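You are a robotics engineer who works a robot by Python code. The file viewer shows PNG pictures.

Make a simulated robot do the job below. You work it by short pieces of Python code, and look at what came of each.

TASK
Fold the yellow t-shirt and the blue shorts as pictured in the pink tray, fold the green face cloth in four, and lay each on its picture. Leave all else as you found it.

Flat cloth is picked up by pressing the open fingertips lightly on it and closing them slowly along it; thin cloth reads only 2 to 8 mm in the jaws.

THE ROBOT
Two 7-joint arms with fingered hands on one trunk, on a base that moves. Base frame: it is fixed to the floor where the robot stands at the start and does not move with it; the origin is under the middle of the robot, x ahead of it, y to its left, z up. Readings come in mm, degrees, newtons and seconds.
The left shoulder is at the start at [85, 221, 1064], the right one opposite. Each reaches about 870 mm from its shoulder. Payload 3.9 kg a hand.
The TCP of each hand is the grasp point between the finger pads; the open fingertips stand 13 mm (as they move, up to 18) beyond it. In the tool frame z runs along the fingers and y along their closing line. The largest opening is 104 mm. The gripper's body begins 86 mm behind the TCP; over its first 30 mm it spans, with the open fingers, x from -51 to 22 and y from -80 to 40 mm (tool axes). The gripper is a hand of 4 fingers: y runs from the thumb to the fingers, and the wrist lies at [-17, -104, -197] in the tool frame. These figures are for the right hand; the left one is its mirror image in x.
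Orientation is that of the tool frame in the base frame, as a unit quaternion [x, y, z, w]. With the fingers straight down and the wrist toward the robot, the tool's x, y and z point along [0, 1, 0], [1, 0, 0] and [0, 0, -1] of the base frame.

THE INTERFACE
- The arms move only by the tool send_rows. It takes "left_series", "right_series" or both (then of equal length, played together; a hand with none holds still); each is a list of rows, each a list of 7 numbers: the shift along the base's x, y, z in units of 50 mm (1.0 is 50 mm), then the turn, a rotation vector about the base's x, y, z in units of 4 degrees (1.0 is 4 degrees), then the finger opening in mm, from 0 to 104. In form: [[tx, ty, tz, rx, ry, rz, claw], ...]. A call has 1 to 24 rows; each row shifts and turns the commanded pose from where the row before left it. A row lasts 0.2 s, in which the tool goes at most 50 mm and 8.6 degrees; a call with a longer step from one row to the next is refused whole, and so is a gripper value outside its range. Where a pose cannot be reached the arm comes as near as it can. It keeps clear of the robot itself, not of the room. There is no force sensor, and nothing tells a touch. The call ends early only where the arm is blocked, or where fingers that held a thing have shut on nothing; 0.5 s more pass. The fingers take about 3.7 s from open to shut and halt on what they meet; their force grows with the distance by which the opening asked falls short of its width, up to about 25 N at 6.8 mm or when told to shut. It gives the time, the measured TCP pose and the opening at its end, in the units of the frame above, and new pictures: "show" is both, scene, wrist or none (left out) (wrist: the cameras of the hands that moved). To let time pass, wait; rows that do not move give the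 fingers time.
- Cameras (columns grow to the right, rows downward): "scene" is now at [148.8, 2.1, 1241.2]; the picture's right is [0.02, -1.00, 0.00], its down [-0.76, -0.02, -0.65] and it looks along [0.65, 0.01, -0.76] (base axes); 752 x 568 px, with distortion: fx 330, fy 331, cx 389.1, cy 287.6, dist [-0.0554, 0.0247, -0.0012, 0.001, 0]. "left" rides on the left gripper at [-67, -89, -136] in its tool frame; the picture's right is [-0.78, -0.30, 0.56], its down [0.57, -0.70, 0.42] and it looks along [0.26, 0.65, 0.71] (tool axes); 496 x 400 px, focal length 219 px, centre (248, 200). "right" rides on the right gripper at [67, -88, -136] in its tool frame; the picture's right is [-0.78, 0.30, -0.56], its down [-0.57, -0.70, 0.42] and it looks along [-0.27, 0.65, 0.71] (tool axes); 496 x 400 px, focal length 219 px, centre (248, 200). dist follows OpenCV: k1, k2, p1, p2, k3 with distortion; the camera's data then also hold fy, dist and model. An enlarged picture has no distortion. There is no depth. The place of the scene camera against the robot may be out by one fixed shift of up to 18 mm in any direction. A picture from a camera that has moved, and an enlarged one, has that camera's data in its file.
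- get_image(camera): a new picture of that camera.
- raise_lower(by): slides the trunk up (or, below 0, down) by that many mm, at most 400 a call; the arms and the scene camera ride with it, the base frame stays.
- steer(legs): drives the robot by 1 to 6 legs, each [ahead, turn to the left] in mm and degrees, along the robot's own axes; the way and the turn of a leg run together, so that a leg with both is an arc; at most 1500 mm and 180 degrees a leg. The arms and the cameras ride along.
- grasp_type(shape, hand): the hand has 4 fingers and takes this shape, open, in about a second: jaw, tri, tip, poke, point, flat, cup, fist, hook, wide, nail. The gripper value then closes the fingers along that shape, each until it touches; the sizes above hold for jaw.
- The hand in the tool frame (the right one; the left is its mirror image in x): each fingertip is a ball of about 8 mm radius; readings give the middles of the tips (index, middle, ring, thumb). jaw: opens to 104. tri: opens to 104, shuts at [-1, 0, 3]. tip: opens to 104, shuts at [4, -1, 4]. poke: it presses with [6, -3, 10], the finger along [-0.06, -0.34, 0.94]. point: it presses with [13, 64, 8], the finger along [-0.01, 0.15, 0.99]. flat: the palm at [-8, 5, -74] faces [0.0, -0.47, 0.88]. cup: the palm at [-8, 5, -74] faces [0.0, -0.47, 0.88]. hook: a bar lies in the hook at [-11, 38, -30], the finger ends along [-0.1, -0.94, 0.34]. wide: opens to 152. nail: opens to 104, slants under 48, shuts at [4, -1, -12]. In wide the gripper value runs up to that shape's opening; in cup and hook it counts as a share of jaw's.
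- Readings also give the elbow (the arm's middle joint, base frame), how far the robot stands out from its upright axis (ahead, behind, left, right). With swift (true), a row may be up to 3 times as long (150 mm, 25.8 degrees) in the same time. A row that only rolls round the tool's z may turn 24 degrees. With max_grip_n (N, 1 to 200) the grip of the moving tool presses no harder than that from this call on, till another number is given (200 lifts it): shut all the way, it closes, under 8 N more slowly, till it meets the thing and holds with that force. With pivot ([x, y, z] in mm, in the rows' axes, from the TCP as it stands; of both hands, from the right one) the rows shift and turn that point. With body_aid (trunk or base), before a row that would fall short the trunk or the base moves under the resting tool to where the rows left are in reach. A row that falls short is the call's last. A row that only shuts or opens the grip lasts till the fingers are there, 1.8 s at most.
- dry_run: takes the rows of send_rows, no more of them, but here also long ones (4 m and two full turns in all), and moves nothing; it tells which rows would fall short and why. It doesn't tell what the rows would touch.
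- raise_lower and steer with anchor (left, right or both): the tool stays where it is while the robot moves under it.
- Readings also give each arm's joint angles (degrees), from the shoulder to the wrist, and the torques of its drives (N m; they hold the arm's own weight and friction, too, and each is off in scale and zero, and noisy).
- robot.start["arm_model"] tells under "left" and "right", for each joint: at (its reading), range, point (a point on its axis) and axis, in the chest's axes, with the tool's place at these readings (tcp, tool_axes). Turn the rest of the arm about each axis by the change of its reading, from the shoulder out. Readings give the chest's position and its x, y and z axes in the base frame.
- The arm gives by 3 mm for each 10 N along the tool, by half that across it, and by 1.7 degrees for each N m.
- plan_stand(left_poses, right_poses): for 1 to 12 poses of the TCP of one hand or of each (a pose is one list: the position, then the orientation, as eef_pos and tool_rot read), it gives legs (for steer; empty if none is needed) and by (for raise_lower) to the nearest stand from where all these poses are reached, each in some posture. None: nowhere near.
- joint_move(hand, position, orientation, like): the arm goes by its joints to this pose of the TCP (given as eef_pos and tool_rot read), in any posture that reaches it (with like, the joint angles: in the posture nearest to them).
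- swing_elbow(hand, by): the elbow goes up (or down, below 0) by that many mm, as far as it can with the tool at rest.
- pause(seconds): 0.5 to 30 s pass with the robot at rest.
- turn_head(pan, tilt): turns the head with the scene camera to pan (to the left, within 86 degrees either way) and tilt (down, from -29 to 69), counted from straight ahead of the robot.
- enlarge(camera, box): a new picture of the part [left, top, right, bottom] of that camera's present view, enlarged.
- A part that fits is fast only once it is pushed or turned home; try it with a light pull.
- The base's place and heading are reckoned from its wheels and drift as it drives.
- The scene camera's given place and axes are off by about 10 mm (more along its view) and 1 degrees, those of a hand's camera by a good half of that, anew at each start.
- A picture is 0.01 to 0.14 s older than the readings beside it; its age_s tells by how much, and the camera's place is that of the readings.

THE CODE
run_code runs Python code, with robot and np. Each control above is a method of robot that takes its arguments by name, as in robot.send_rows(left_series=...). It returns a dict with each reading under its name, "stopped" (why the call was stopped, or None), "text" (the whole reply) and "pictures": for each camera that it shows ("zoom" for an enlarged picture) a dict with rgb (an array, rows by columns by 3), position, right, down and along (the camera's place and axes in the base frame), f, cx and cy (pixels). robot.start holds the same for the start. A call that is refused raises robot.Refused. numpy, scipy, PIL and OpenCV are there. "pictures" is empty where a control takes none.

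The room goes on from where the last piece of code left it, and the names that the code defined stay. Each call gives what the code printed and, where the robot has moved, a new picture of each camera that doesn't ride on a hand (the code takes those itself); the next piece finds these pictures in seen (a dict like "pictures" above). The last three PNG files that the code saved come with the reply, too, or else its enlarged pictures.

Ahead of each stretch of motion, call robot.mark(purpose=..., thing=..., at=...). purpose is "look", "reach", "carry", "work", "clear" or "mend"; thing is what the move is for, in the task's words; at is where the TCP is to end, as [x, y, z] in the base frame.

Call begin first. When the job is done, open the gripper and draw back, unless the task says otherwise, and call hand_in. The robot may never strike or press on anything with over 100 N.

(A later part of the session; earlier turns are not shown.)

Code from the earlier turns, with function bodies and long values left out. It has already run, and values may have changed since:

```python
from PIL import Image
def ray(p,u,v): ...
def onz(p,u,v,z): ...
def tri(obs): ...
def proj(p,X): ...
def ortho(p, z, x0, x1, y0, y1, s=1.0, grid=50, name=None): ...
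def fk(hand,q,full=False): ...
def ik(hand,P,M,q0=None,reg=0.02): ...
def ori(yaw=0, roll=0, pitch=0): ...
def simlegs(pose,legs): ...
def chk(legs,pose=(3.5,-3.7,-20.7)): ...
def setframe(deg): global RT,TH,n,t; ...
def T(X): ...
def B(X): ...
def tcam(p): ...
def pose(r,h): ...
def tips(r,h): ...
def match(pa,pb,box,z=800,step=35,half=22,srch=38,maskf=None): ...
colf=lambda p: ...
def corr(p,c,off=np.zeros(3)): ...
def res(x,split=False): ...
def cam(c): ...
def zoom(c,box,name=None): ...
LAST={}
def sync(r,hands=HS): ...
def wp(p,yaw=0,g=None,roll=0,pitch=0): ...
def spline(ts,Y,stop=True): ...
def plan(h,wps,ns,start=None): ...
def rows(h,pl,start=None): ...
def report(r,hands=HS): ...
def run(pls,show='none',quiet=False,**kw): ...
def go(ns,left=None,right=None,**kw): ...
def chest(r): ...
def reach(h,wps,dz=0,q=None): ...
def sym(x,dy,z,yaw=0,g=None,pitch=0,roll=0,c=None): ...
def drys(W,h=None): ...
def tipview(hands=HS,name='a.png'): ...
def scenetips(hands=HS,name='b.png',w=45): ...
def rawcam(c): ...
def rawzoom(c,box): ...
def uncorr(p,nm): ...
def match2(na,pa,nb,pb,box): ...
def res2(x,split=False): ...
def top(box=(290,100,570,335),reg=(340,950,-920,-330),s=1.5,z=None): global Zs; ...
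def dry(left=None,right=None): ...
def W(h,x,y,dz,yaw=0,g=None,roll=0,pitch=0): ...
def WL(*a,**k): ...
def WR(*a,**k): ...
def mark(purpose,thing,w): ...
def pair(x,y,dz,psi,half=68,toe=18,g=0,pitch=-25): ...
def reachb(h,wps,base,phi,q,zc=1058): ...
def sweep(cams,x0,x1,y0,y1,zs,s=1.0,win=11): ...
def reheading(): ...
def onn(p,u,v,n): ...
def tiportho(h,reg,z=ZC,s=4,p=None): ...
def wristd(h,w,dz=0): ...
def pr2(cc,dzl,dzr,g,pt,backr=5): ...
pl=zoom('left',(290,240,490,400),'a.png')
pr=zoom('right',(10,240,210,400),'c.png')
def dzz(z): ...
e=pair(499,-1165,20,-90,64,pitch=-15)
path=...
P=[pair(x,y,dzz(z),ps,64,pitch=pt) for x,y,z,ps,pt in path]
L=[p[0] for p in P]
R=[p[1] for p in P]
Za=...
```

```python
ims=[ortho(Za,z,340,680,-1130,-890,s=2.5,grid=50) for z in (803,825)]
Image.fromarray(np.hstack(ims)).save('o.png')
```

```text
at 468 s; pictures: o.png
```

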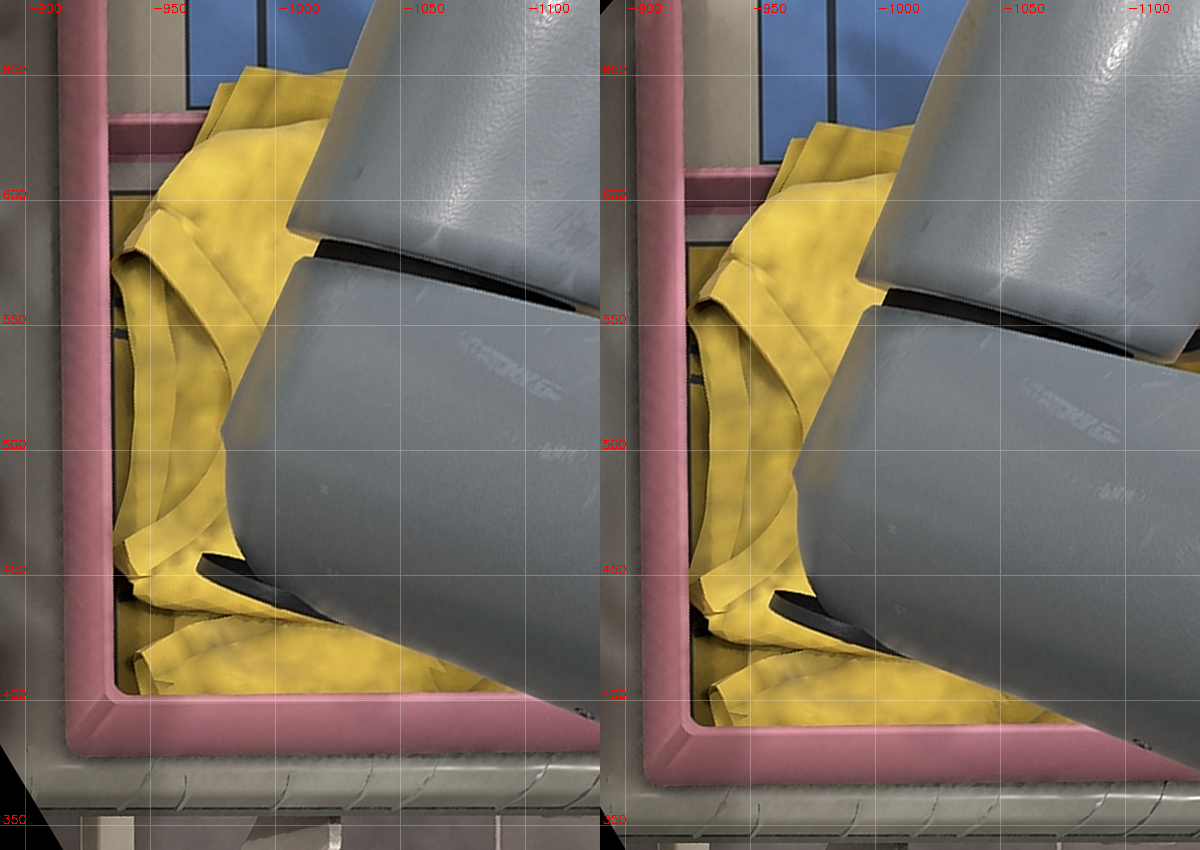

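```python
path=[(498,-1116,884,-90,-18),(497,-1157,834,-90,-14)]
P=[pair(x,y,dzz(z),ps,64,pitch=pt) for x,y,z,ps,pt in path]
L=[p[0] for p in P];R=[p[1] for p in P]
if dry(L,R):
    r=go([4,6],L,R)
    tipview();Za=zoom('scene',(215,155,405,315),'b.png')
    ims=[ortho(p,815,340,680,-1240,-890,s=1.6,grid=50) for p in (Za,LAST['left'],LAST['right'])]
    Image.fromarray(np.hstack(ims)).save('o.png')
```

```text
every row is in reach
left P [  563.7 -1163.5   836.3] err [-0.9 -0.5 -0.2] rot [-0.4 -0.2  0.2] gap 8.3 tipz [836.4 835.9 838.3 834.7]
   tips [[-7.7, 13.3, 3.3], [11.6, 14.4, 4.2], [29.6, 8.3, 0.2], [-0.5, -5.4, 0.3]] q [70.5, 37.1, -73.2, 38.7, 131.2, -40.0, -59.7] tq [21.63, 9.41, 4.14, 0.09, -0.16, 0.55, -0.16] elbow [ 460. -739. 1120.]
right P [  431.  -1161.    832.4] err [-1.1 -0.6  0.9] rot [ 0.  -0.1 -0.1] gap 5.3 tipz [832.4 832.1 834.2 831. ]
   tips [[7.6, 9.8, 2.5], [-10.5, 12.7, 3.5], [-30.2, 6.7, -0.3], [-1.0, -3.7, 0.5]] q [91.4, 11.3, -116.7, 66.3, 47.4, -58.4, 118.0] tq [16.41, 7.99, 5.17, -4.64, -1.08, -0.47, 0.19] elbow [   61. -1002.  1165.]
at 472 s; pictures: scene, a.png, b.png, o.png
```

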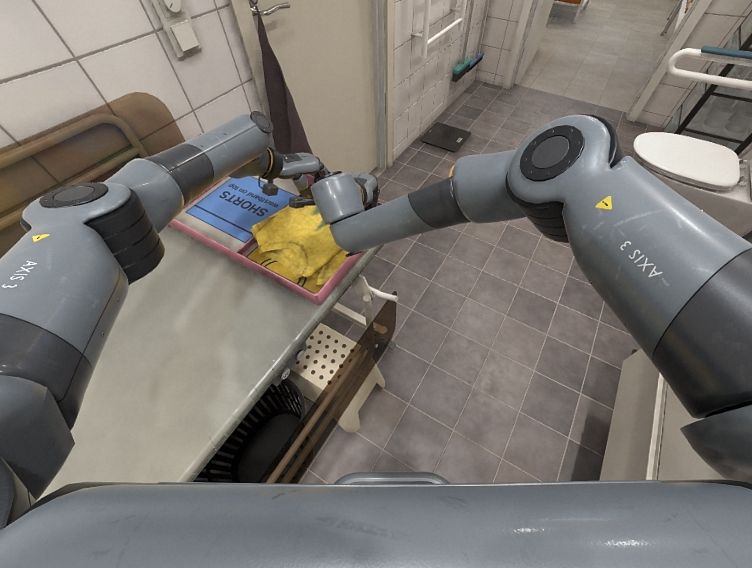

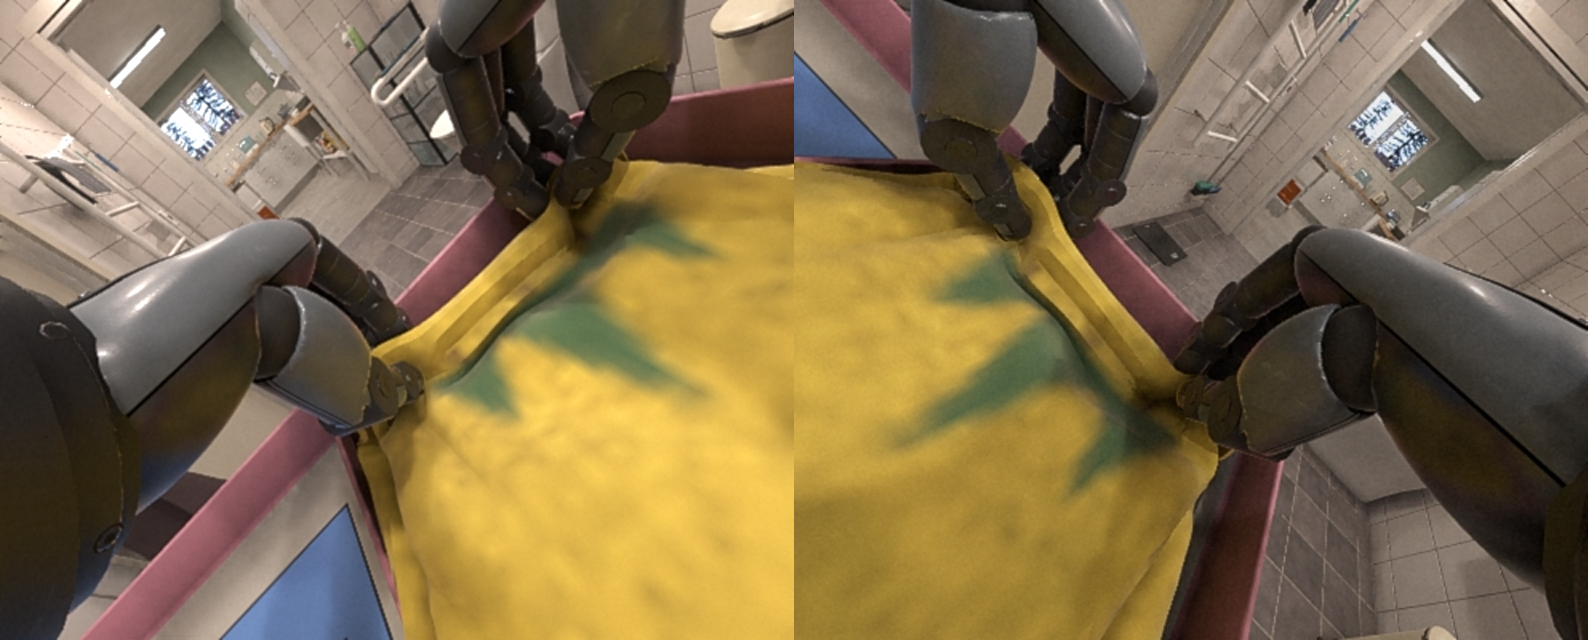

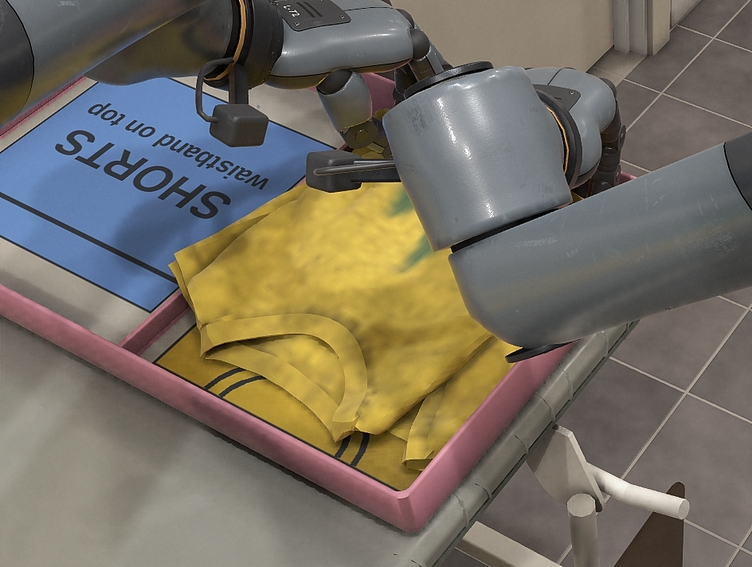

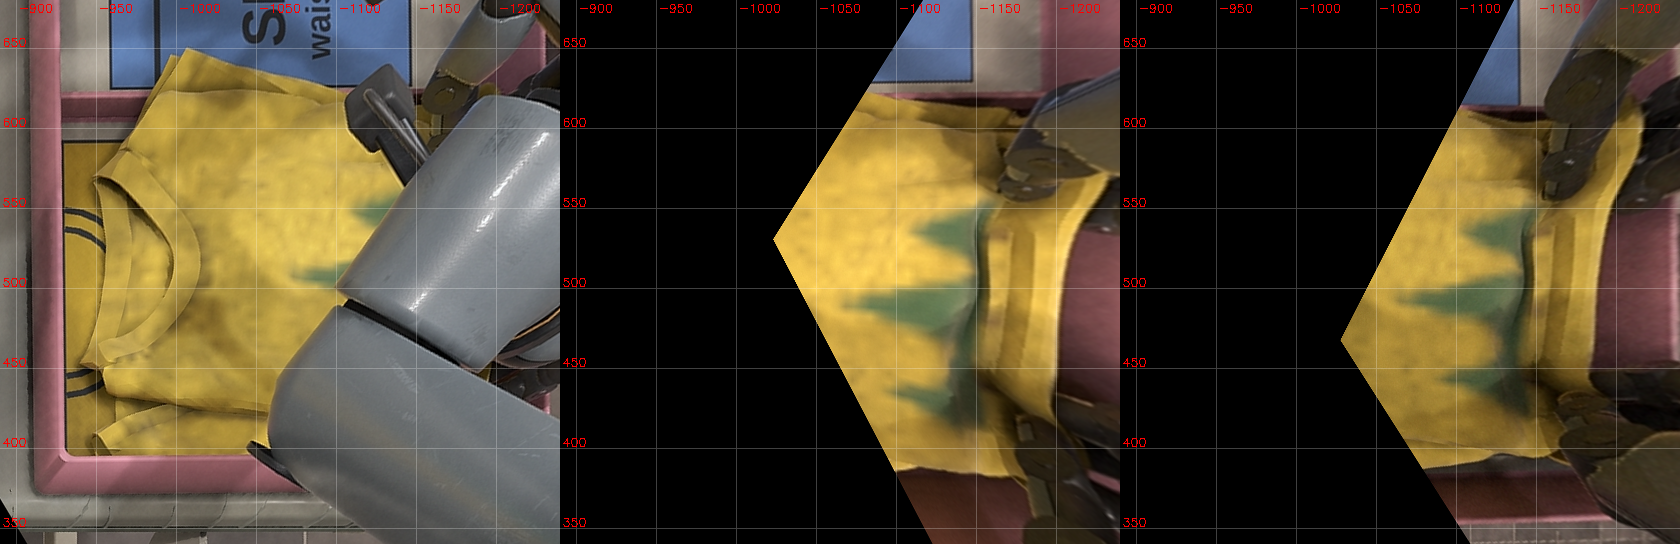

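```python
P=[pair(497,-1166,dzz(846),-90,64,g=28,pitch=-22),pair(497,-1184,dzz(858),-90,64,g=32,pitch=-26),pair(500,-1150,dzz(925),-90,70,g=32,pitch=-22)]
L=[p[0] for p in P];R=[p[1] for p in P]
if dry(L,R):
    mark('clear','yellow t-shirt',R[-1])
    r=go([6,3,5],L,R)
    tipview();Za=zoom('scene',(215,155,405,315),'b.png')
    ims=[ortho(p,820,340,680,-1240,-890,s=1.6,grid=50) for p in (Za,LAST['left'],LAST['right'])]
    Image.fromarray(np.hstack(ims)).save('o.png')
```

```text
every row is in reach
left P [  572.  -1156.5   927.4] err [-1.7 -0.5 -0.1] rot [ 0.1 -0.   0.2] gap 28.8 tipz [932.6 932.  936.1 915.8]
   tips [[-8.4, 23.8, 4.0], [11.4, 23.6, 4.5], [31.7, 23.8, 0.2], [0.5, -23.4, 3.1]] q [72.6, 51.6, -72.4, 56.8, 135.9, -36.5, -56.0] tq [20.09, 9.54, 5.74, -0.16, -0.16, 0.56, -0.07] elbow [ 499. -689. 1159.]
right P [  427.9 -1154.2   923.3] err [-1.2 -0.7  0.8] rot [-0.3 -0.1  0.2] gap 31.4 tipz [928.8 928.7 932.3 911.3]
   tips [[9.3, 24.3, 4.0], [-10.9, 24.2, 4.1], [-32.4, 24.2, 0.2], [-0.1, -23.3, 3.4]] q [99.8, 18.6, -113.9, 80.6, 42.6, -67.9, 121.8] tq [16.29, 7.96, 6.36, -4.98, -1.09, -0.53, 0.13] elbow [   44. -1015.  1221.]
at 475 s; pictures: scene, a.png, b.png, o.png
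```

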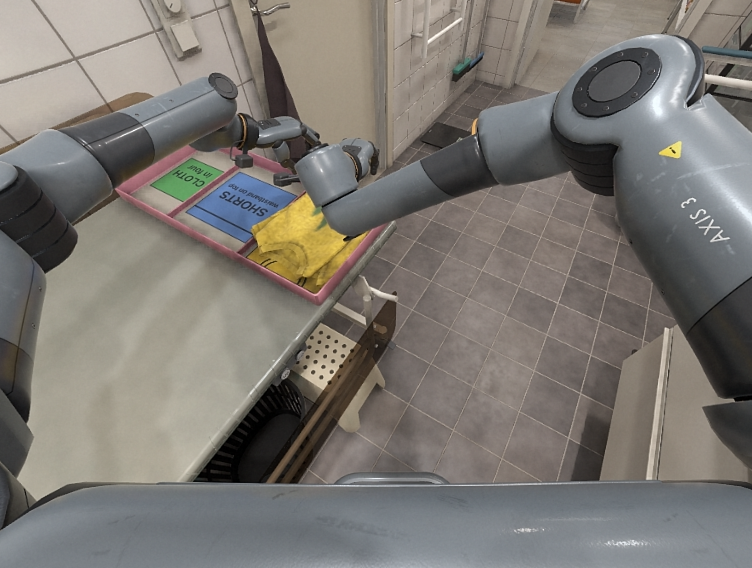

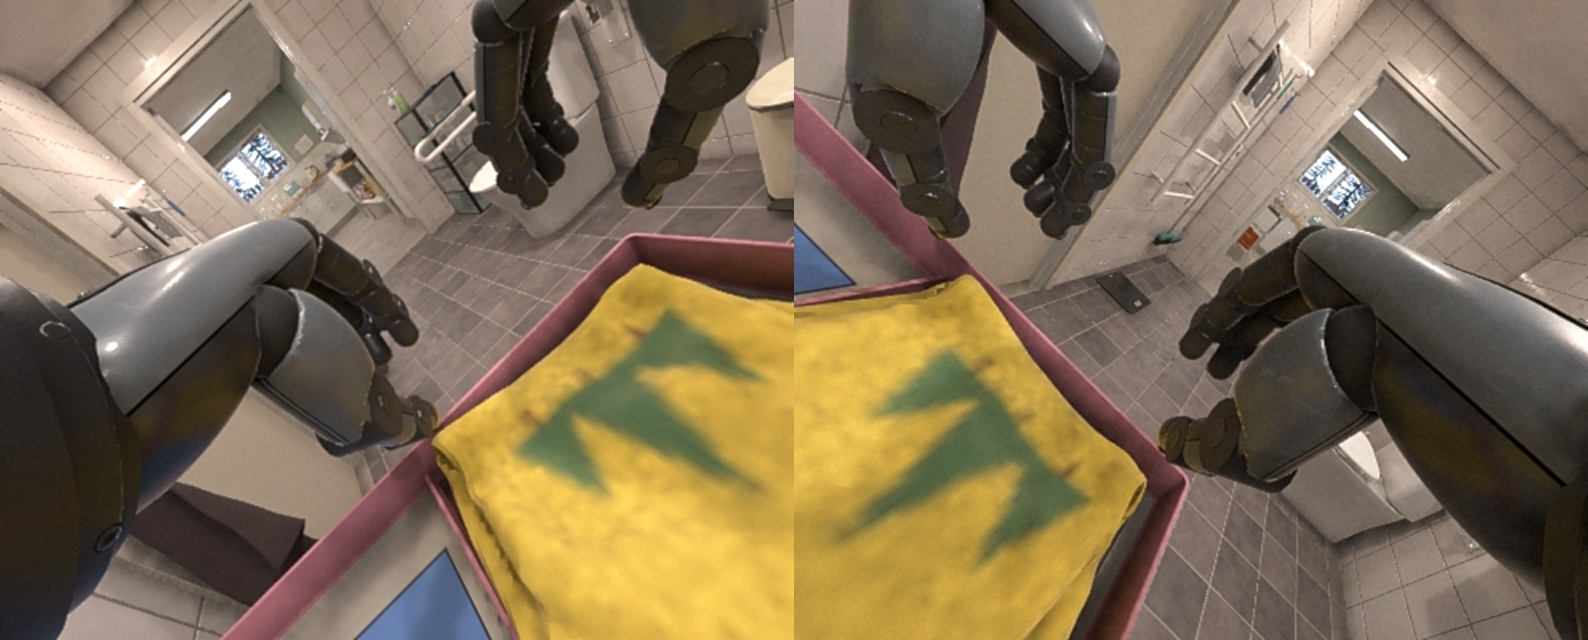

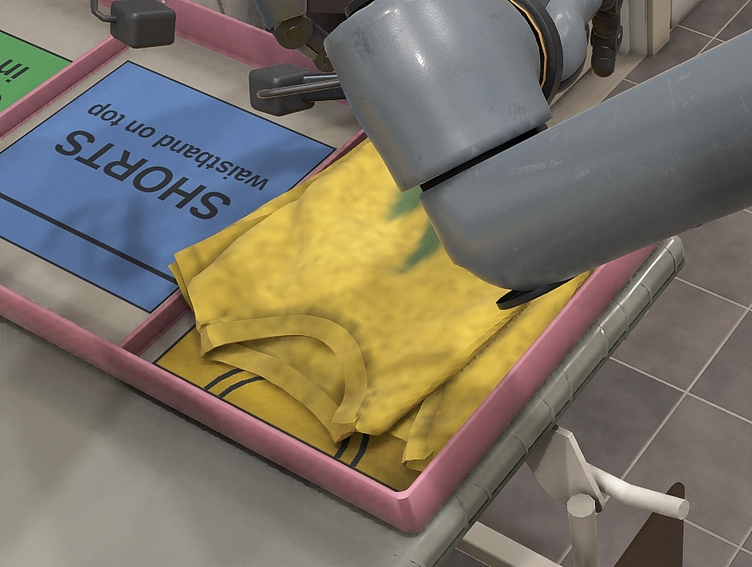

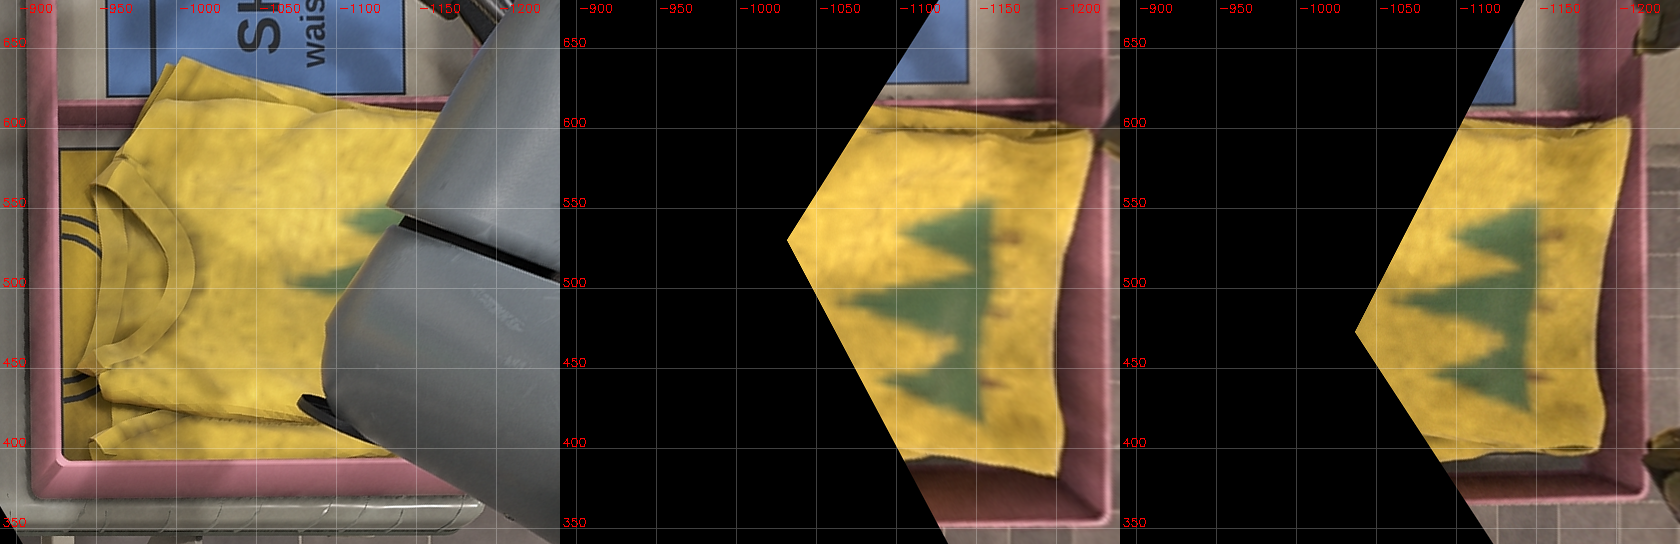

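```python
L=[WL(640,-1070,100,-100,10,pitch=-14),WL(672,-1010,60,-92,0,pitch=-6)]
R=[WR(340,-1140,150,-62,32,pitch=-18),WR(215,-1095,175,-45,32,pitch=-12)]
if dry(L,R):
    mark('reach','yellow t-shirt: hem corner on the divider',WL(655,-1005,20))
    r=go([5,5],L,R)
    tipview();Za=zoom('scene',(215,155,405,315),'b.png')
    ims=[ortho(p,822,340,680,-1240,-890,s=2,grid=50) for p in (Za,LAST['left'])]
    Image.fromarray(np.hstack(ims)).save('o.png')
```

```text
every row is in reach
left P [  674.8 -1015.6   875.9] err [-0.8  0.4 -0.1] rot [ 0.2 -0.   0.1] gap 0.0 tipz [872.7 873.1 876.1 873.8]
   tips [[-7.7, 5.5, 3.8], [10.8, 4.1, 3.2], [29.5, 3.6, 0.2], [0.2, -5.7, 1.5]] q [73.8, 69.2, -88.6, 71.5, 124.7, -31.5, -33.7] tq [18.83, 8.68, 5.93, -1.76, -0.67, 0.55, -0.07] elbow [ 526. -612. 1191.]
right P [  213.1 -1098.9   986.7] err [-1.1 -0.4  0.7] rot [ 0.2 -0.3  0.1] gap 31.4 tipz [987.9 987.7 991.3 978.5]
   tips [[9.3, 24.3, 4.0], [-10.9, 24.2, 4.1], [-32.4, 24.2, 0.2], [-0.1, -23.3, 3.4]] q [111.1, 74.0, -123.4, 135.8, 27.4, -46.3, 104.1] tq [12.07, 2.25, 7.03, -2.5, -0.91, -0.38, 0.13] elbow [ -215. -1037.  1309.]
at 477 s; pictures: scene, a.png, b.png, o.png
```

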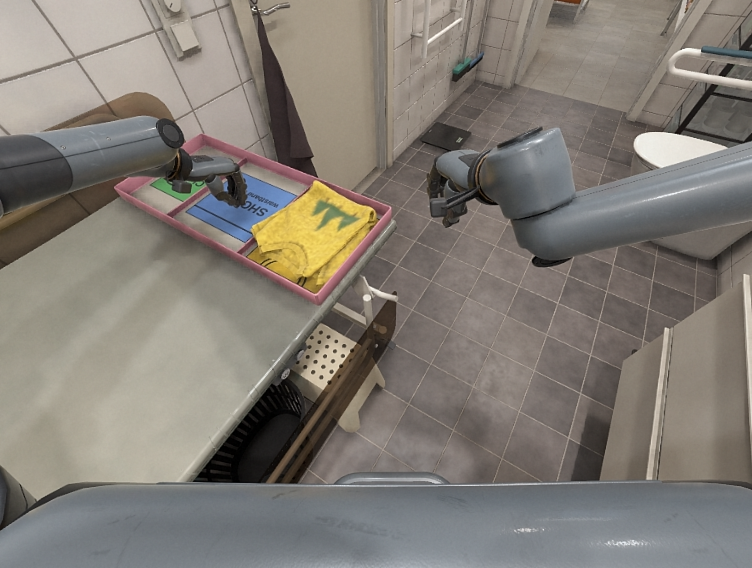

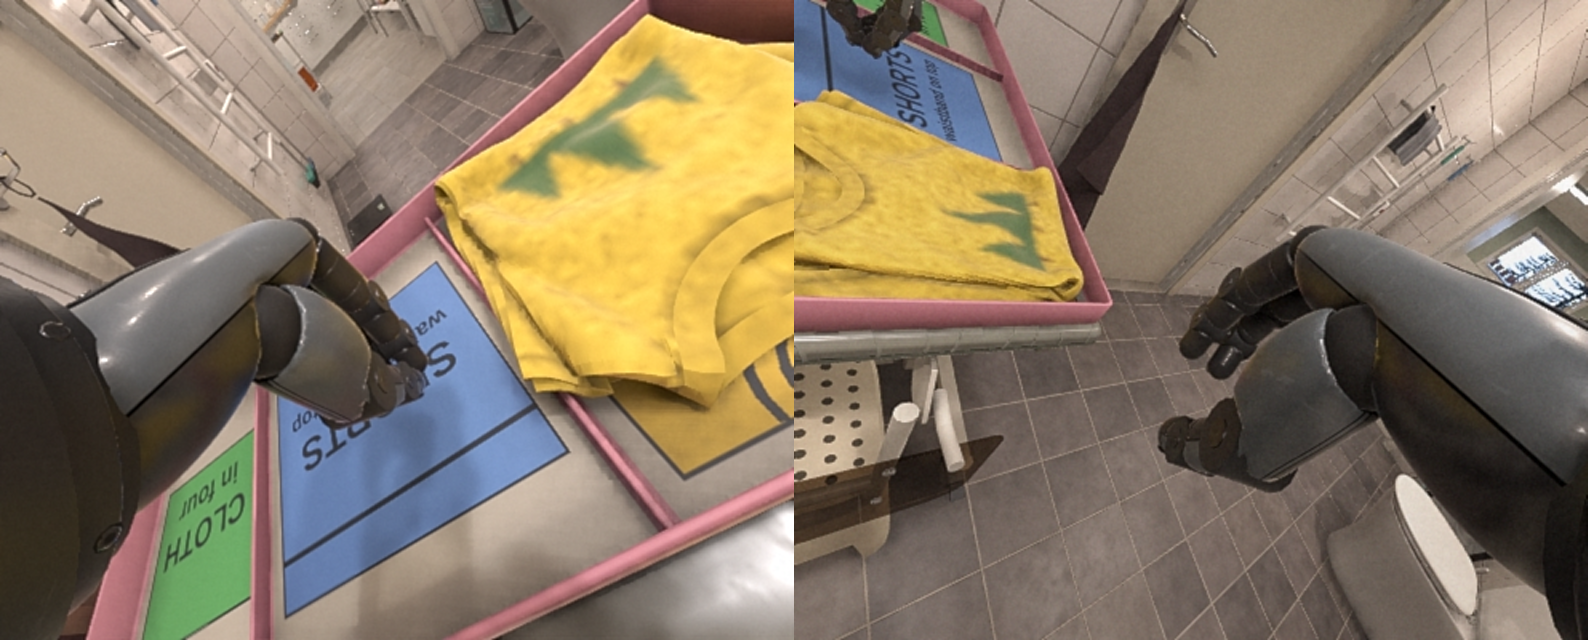

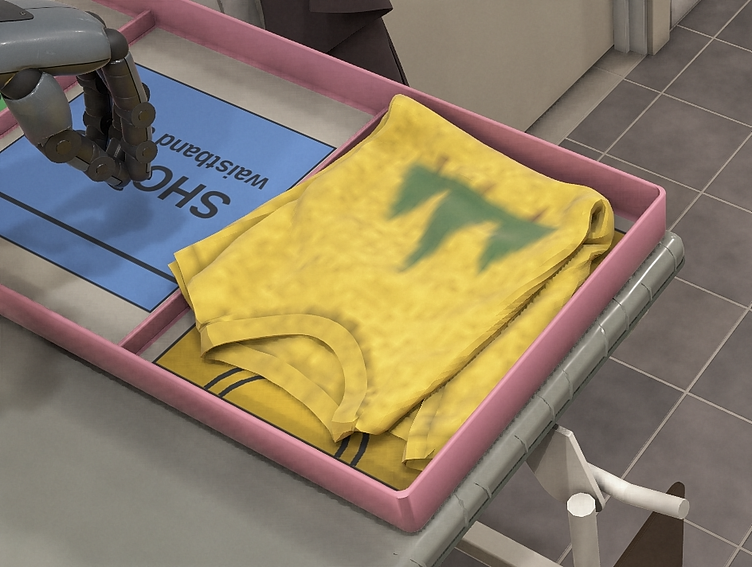

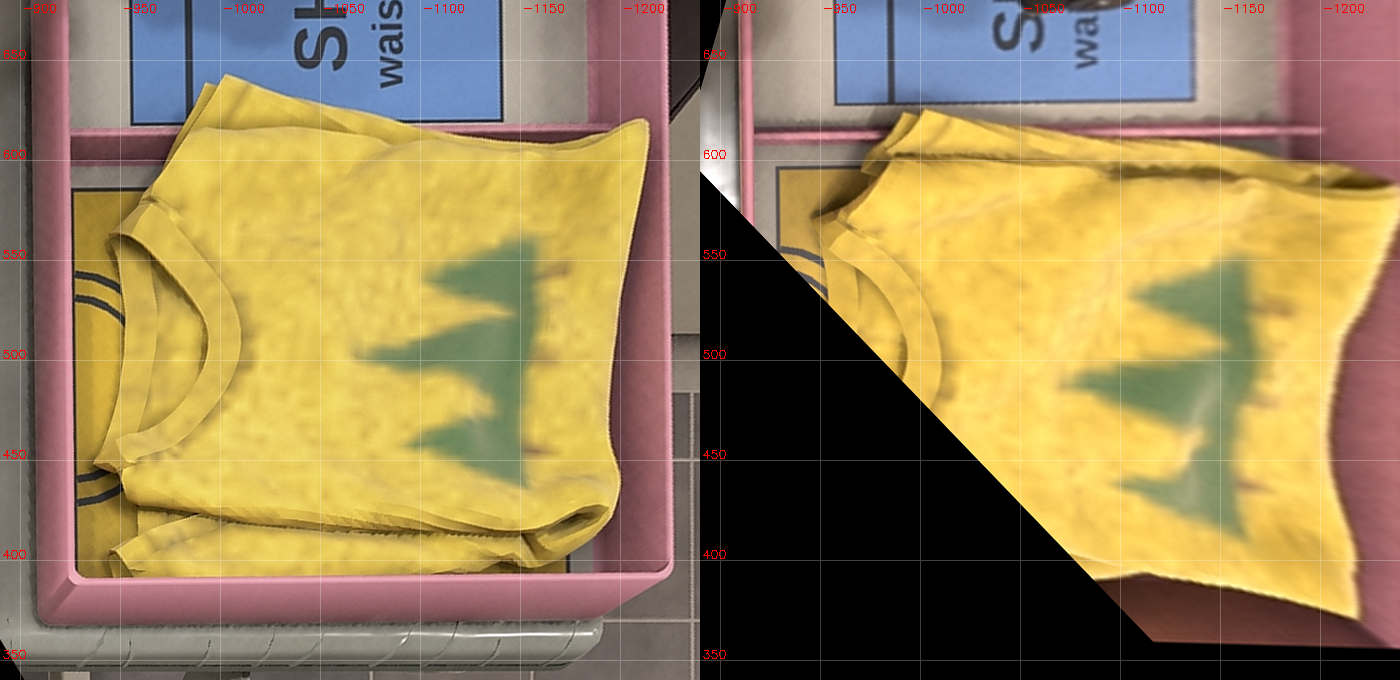

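```python
L=[WL(655,-1008,26,-92,0,pitch=-3),WL(617,-1008,25,-92,0,pitch=-3)]
mark('work','yellow t-shirt: tuck the hem corner in',L[-1])
r=go([4,6],L,None)
tipview(('left',));Za=zoom('scene',(215,155,405,315),'b.png')
ims=[ortho(p,822,340,680,-1240,-890,s=2,grid=50) for p in (Za,LAST['left'])]
Image.fromarray(np.hstack(ims)).save('o.png')
```

```text
left P [  619.5 -1014.7   841.1] err [-1.2 -0.7  0.1] rot [-0.  -0.1  0.1] gap 0.0 tipz [837.6 838.1 840.6 840.9]
   tips [[-7.7, 5.5, 3.8], [10.8, 4.1, 3.2], [28.8, -0.5, 0.5], [1.0, -0.8, 0.2]] q [80.0, 69.3, -102.7, 83.7, 115.0, -21.0, -17.4] tq [17.22, 7.16, 5.97, -1.45, -0.67, 0.59, -0.09] elbow [ 524. -618. 1207.]
at 480 s; pictures: scene, a.png, b.png, o.png
```

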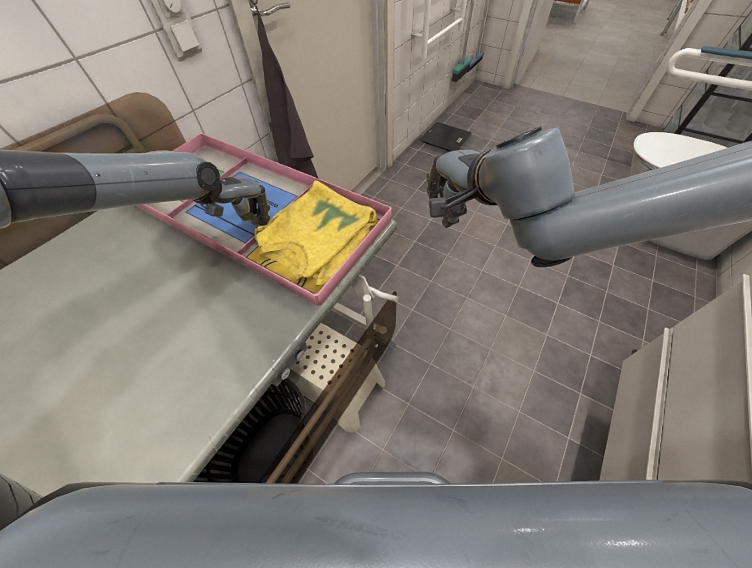

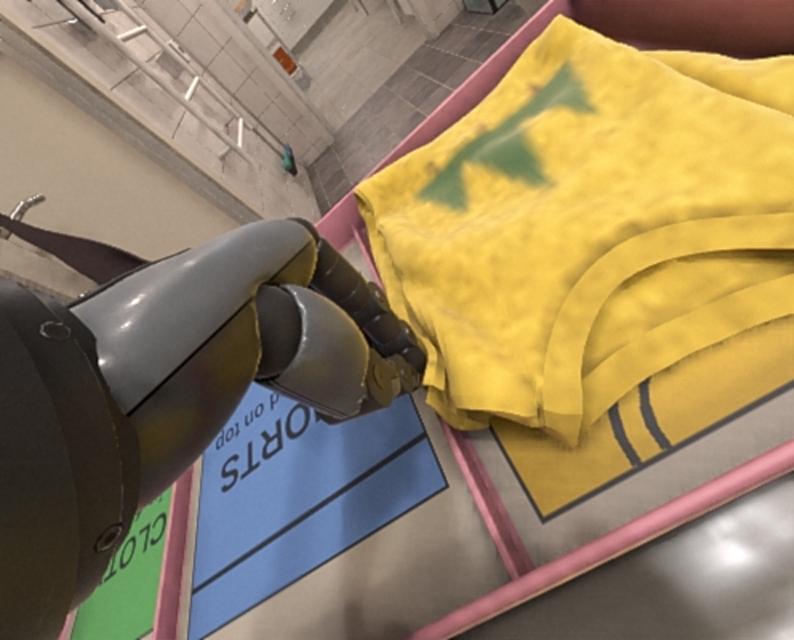

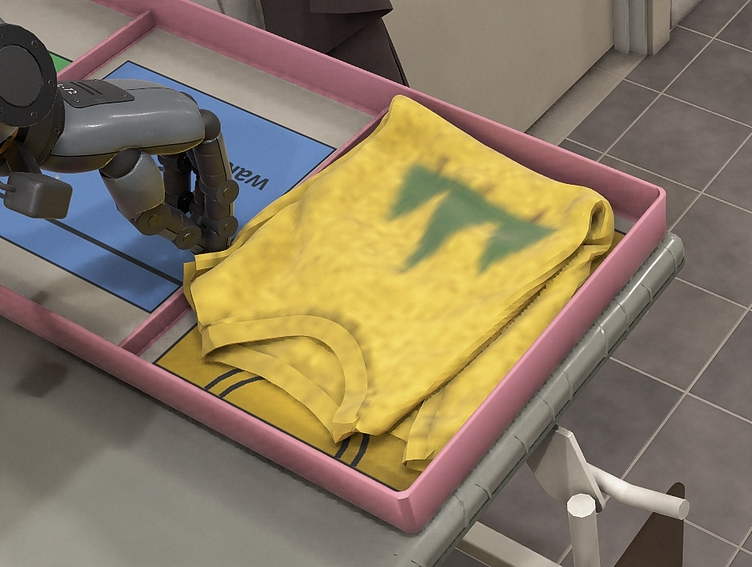

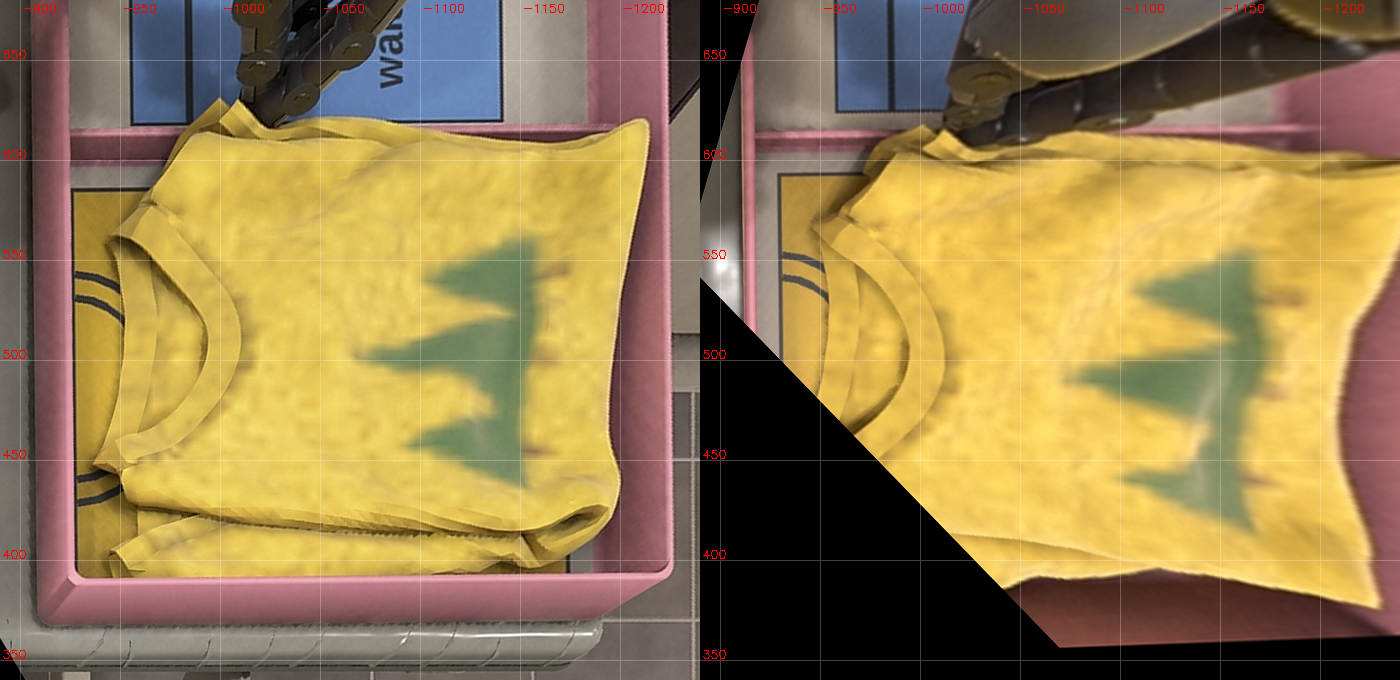

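```python
pl=LAST['left']
for nm,a,b in [('nose L',(398,95),(358,186)),('nose R',(598,193),(560,14)),('tree mid tip',(402,271),(550,185)),('trunk mid',(492,187),(481,130)),('trunk L',(441,165),(432,172)),('trunk R',(537,217),(535,90)),('collar L base',(200,325),(545,425)),('collar L tip',(204,356),(576,445)),('hem corner',(184,262),(425,400))]:
    X,e=tri([(Za,*a),(pl,b[0]/1.6,b[1]/1.6)]);print(nm,X.round(),e)
```

```text
nose L [  586. -1180.   855.] [0.7, 0.7]
nose R [  410. -1168.   853.] [1.8, 1.8]
tree mid tip [  495. -1062.   832.] [0.7, 0.7]
trunk mid [  490. -1155.   833.] [0.6, 0.6]
trunk L [  534. -1156.   833.] [0.0, 0.0]
trunk R [  448. -1149.   832.] [0.1, 0.1]
collar L base [ 570. -956.  835.] [1.7, 1.7]
collar L tip [ 566. -948.  817.] [0.6, 0.6]
hem corner [ 609. -988.  845.] [0.2, 0.2]
at 480 s; pictures: none, as the robot has not moved
```

```python
L=[WL(606,-1000,26,-92,0,pitch=-3),WL(608,-1010,62,-94,0,pitch=-5),WL(566,-1135,66,-100,0,pitch=-12),WL(564,-1163,48,-102,0,pitch=-14),WL(564,-1170,12,-102,0,pitch=-14)]
R=[WR(250,-1105,160,-50,20,pitch=-12),WR(310,-1120,135,-58,10,pitch=-13),WR(425,-1140,74,-72,0,pitch=-14),WR(436,-1156,50,-76,0,pitch=-14),WR(436,-1164,14,-76,0,pitch=-14)]
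if dry(L,R):
    mark('work','yellow t-shirt: pat the folded edge flat',L[-1])
    r=go([3,3,7,3,4],L,R)
    tipview()
```

```text
every row is in reach
left P [  567.  -1175.8   829.3] err [-0.6  0.2  1.3] rot [-0.2 -0.1  0. ] gap 0.0 tipz [825.8 827.1 828.8 827.4]
   tips [[-7.0, 4.0, 4.6], [11.2, 3.6, 3.2], [28.8, -0.5, 0.5], [1.5, -1.3, 1.6]] q [69.8, 35.4, -72.8, 38.8, 125.0, -34.6, -51.2] tq [19.7, 7.88, 3.04, 0.26, -0.31, 0.44, -0.05] elbow [ 454. -744. 1113.]
right P [  434.5 -1167.3   825.6] err [-0.6  0.1  0.6] rot [-0.2 -0.  -0.1] gap 0.0 tipz [822.7 823.9 824.6 824. ]
   tips [[7.4, 5.1, 4.3], [-11.4, 4.4, 2.9], [-29.0, 0.1, 1.1], [-2.1, -0.9, 1.4]] q [89.9, 7.2, -116.9, 59.6, 50.6, -60.0, 117.3] tq [16.7, 6.53, 4.8, -5.43, -1.02, -0.41, 0.15] elbow [  72. -989. 1151.]
at 485 s; pictures: scene, a.png
```

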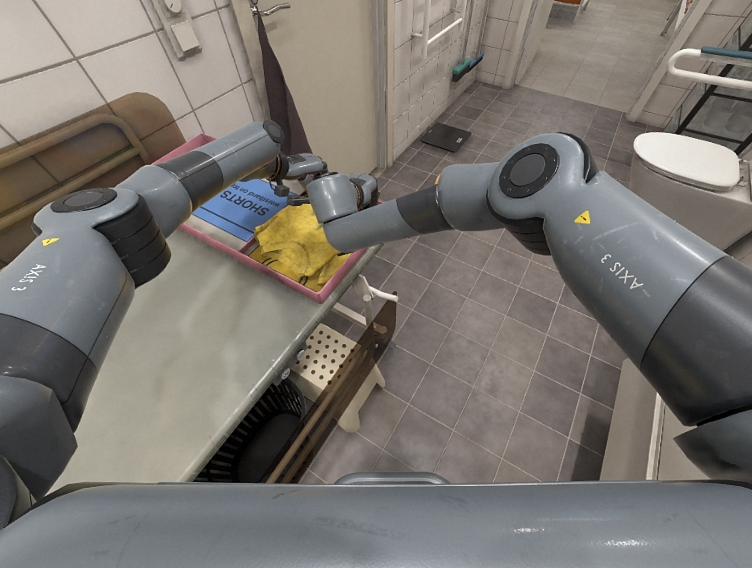

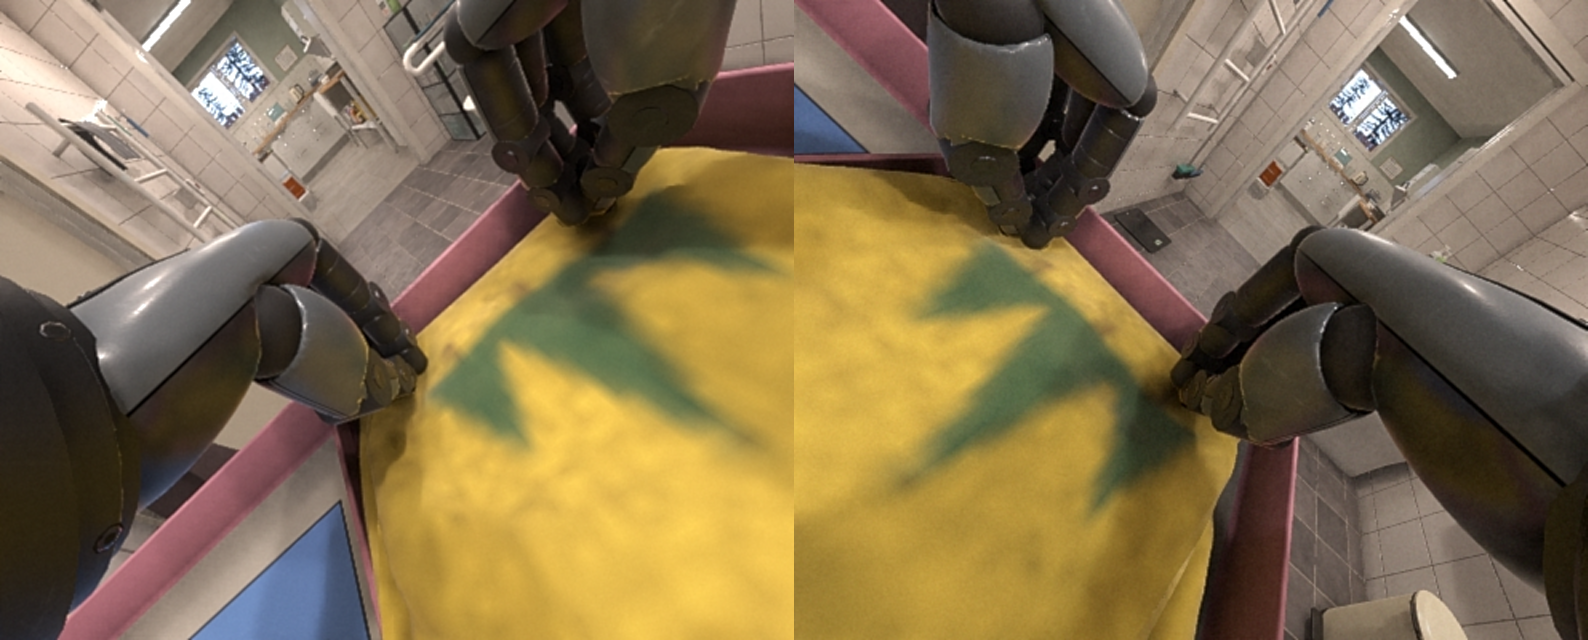

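```python
L=[WL(564,-1165,60,-102,10,pitch=-14),WL(590,-1060,150,-88,40,pitch=-10),WL(600,-900,190,-70,54,pitch=-8)]
R=[WR(436,-1160,62,-76,10,pitch=-14),WR(340,-1140,150,-58,40,pitch=-12),WR(170,-1120,190,-30,54,pitch=-10)]
if dry(L,R):
    mark('clear','yellow t-shirt',L[-1])
    r=go([3,5,7],L,R)
    tipview();Za=zoom('scene',(215,155,405,315),'b.png')
    ortho(Za,830,340,680,-1240,-890,s=2,grid=50,name='o.png');
```

```text
every row is in reach
left P [ 602.1 -906.5 1006. ] err [-1.6 -0.6  0. ] rot [ 0.1  0.  -0.1] gap 52.5 tipz [1006.2 1007.2 1010.8  999.1]
   tips [[-9.6, 33.4, 4.4], [10.9, 34.9, 3.6], [33.2, 35.3, 0.0], [0.9, -34.8, 2.2]] q [109.7, 106.1, -122.7, 123.9, 68.4, -29.6, 40.6] tq [9.93, -1.76, 6.64, -1.49, -1.29, 0.5, -0.11] elbow [ 491. -446. 1274.]
right P [  168.9 -1124.5  1000.9] err [-0.2 -1.1 -0.1] rot [ 0.2 -0.1 -0.2] gap 52.4 tipz [1002.8 1003.1 1006.1  992.1]
   tips [[9.8, 34.1, 4.1], [-11.3, 34.2, 3.8], [-32.2, 33.0, 0.4], [-1.1, -35.2, 2.7]] q [114.5, 87.9, -127.3, 135.4, 40.3, -27.1, 73.1] tq [11.16, 0.15, 7.21, -2.38, -0.74, 0.06, 0.14] elbow [ -279. -1008.  1304.]
at 489 s; pictures: scene, a.png, b.png, o.png
```

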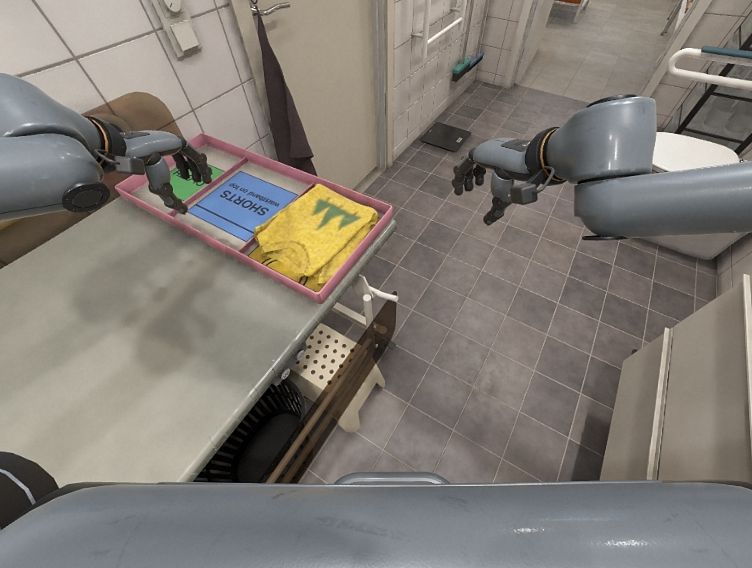

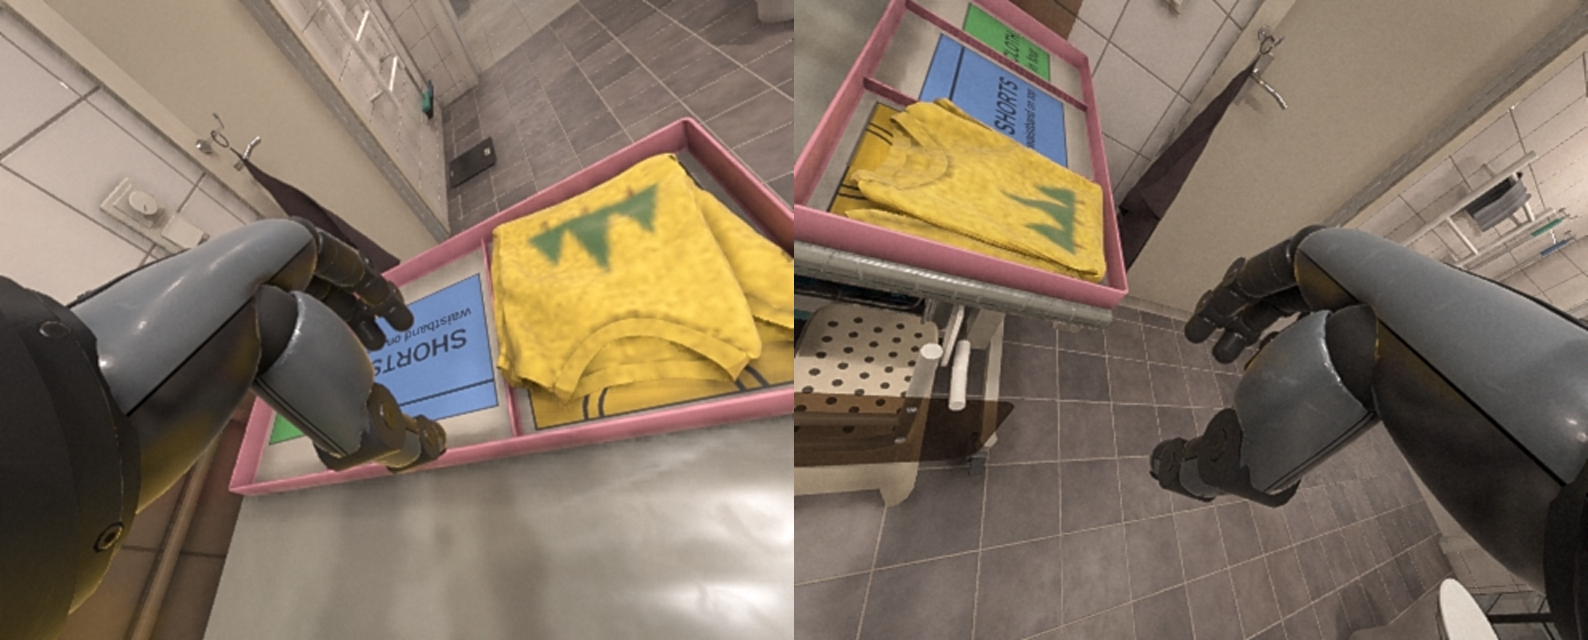

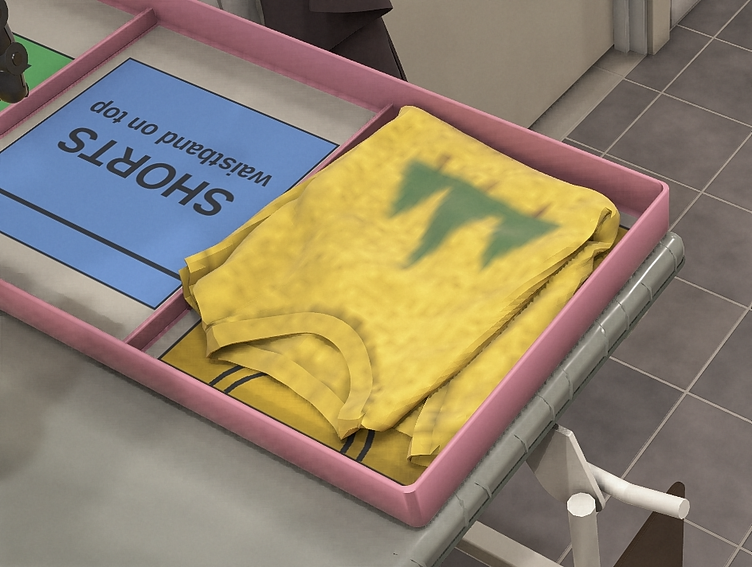

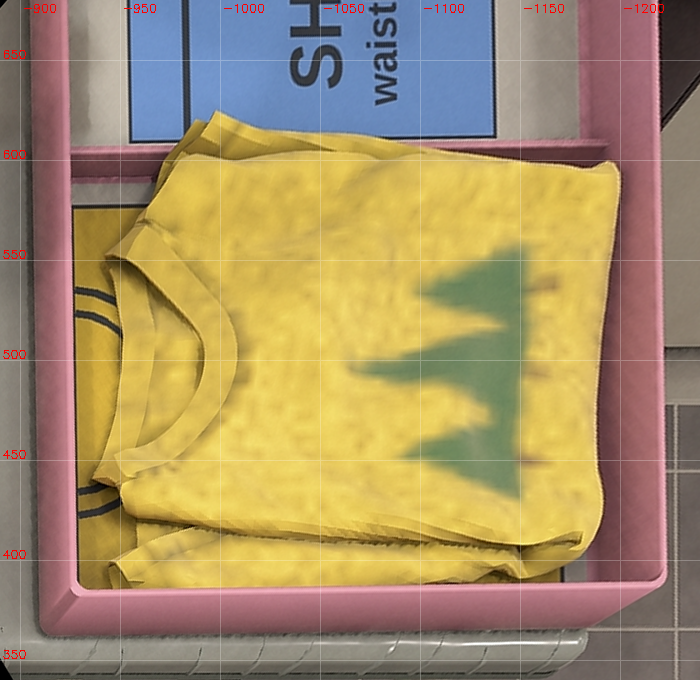

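```python
mark('reach','blue shorts',WL(500,-100,100))
r=robot.steer(legs=[[0,61]]);LAST['r']=r;sync(r);reheading();print(r['stopped']);report(r);c_,A_=chest(r);print(c_,np.degrees(np.arctan2(A_[1,0],A_[0,0])))
tipview(('left',));Za=zoom('scene',(35,225,215,360),'b.png');p=cam('scene')
ortho(p,800,300,1100,-1300,250,s=0.8,grid=100,name='o.png');
```

```text
None
left P [ 572.5 -234.  1005.7] err [0. 0. 0.] rot [0. 0. 0.] gap 52.5 tipz [1005.9 1006.9 1010.6  998.8]
   tips [[-9.6, 33.4, 4.4], [10.9, 34.9, 3.6], [33.2, 35.3, 0.0], [0.9, -34.8, 2.2]] q [109.4, 106.0, -122.6, 123.9, 67.6, -29.8, 41.7] tq [10.62, -0.99, 6.47, -1.23, -1.27, 0.49, -0.08] elbow [ 119. -101. 1274.]
right P [ 545.9 -718.4 1001. ] err [0. 0. 0.] rot [0. 0. 0.] gap 52.5 tipz [1003.  1003.2 1006.2  992.2]
   tips [[9.8, 34.1, 4.1], [-11.3, 34.2, 3.8], [-32.2, 33.0, 0.4], [-1.1, -35.2, 2.7]] q [114.5, 87.9, -127.3, 135.4, 40.7, -26.7, 72.5] tq [10.28, 1.18, 7.5, -2.14, -0.89, 0.23, 0.18] elbow [  221. -1049.  1304.]
[   6.97 -596.04 1167.3 ] 1.3940563975256117
at 492 s; pictures: scene, a.png, b.png, o.png
```

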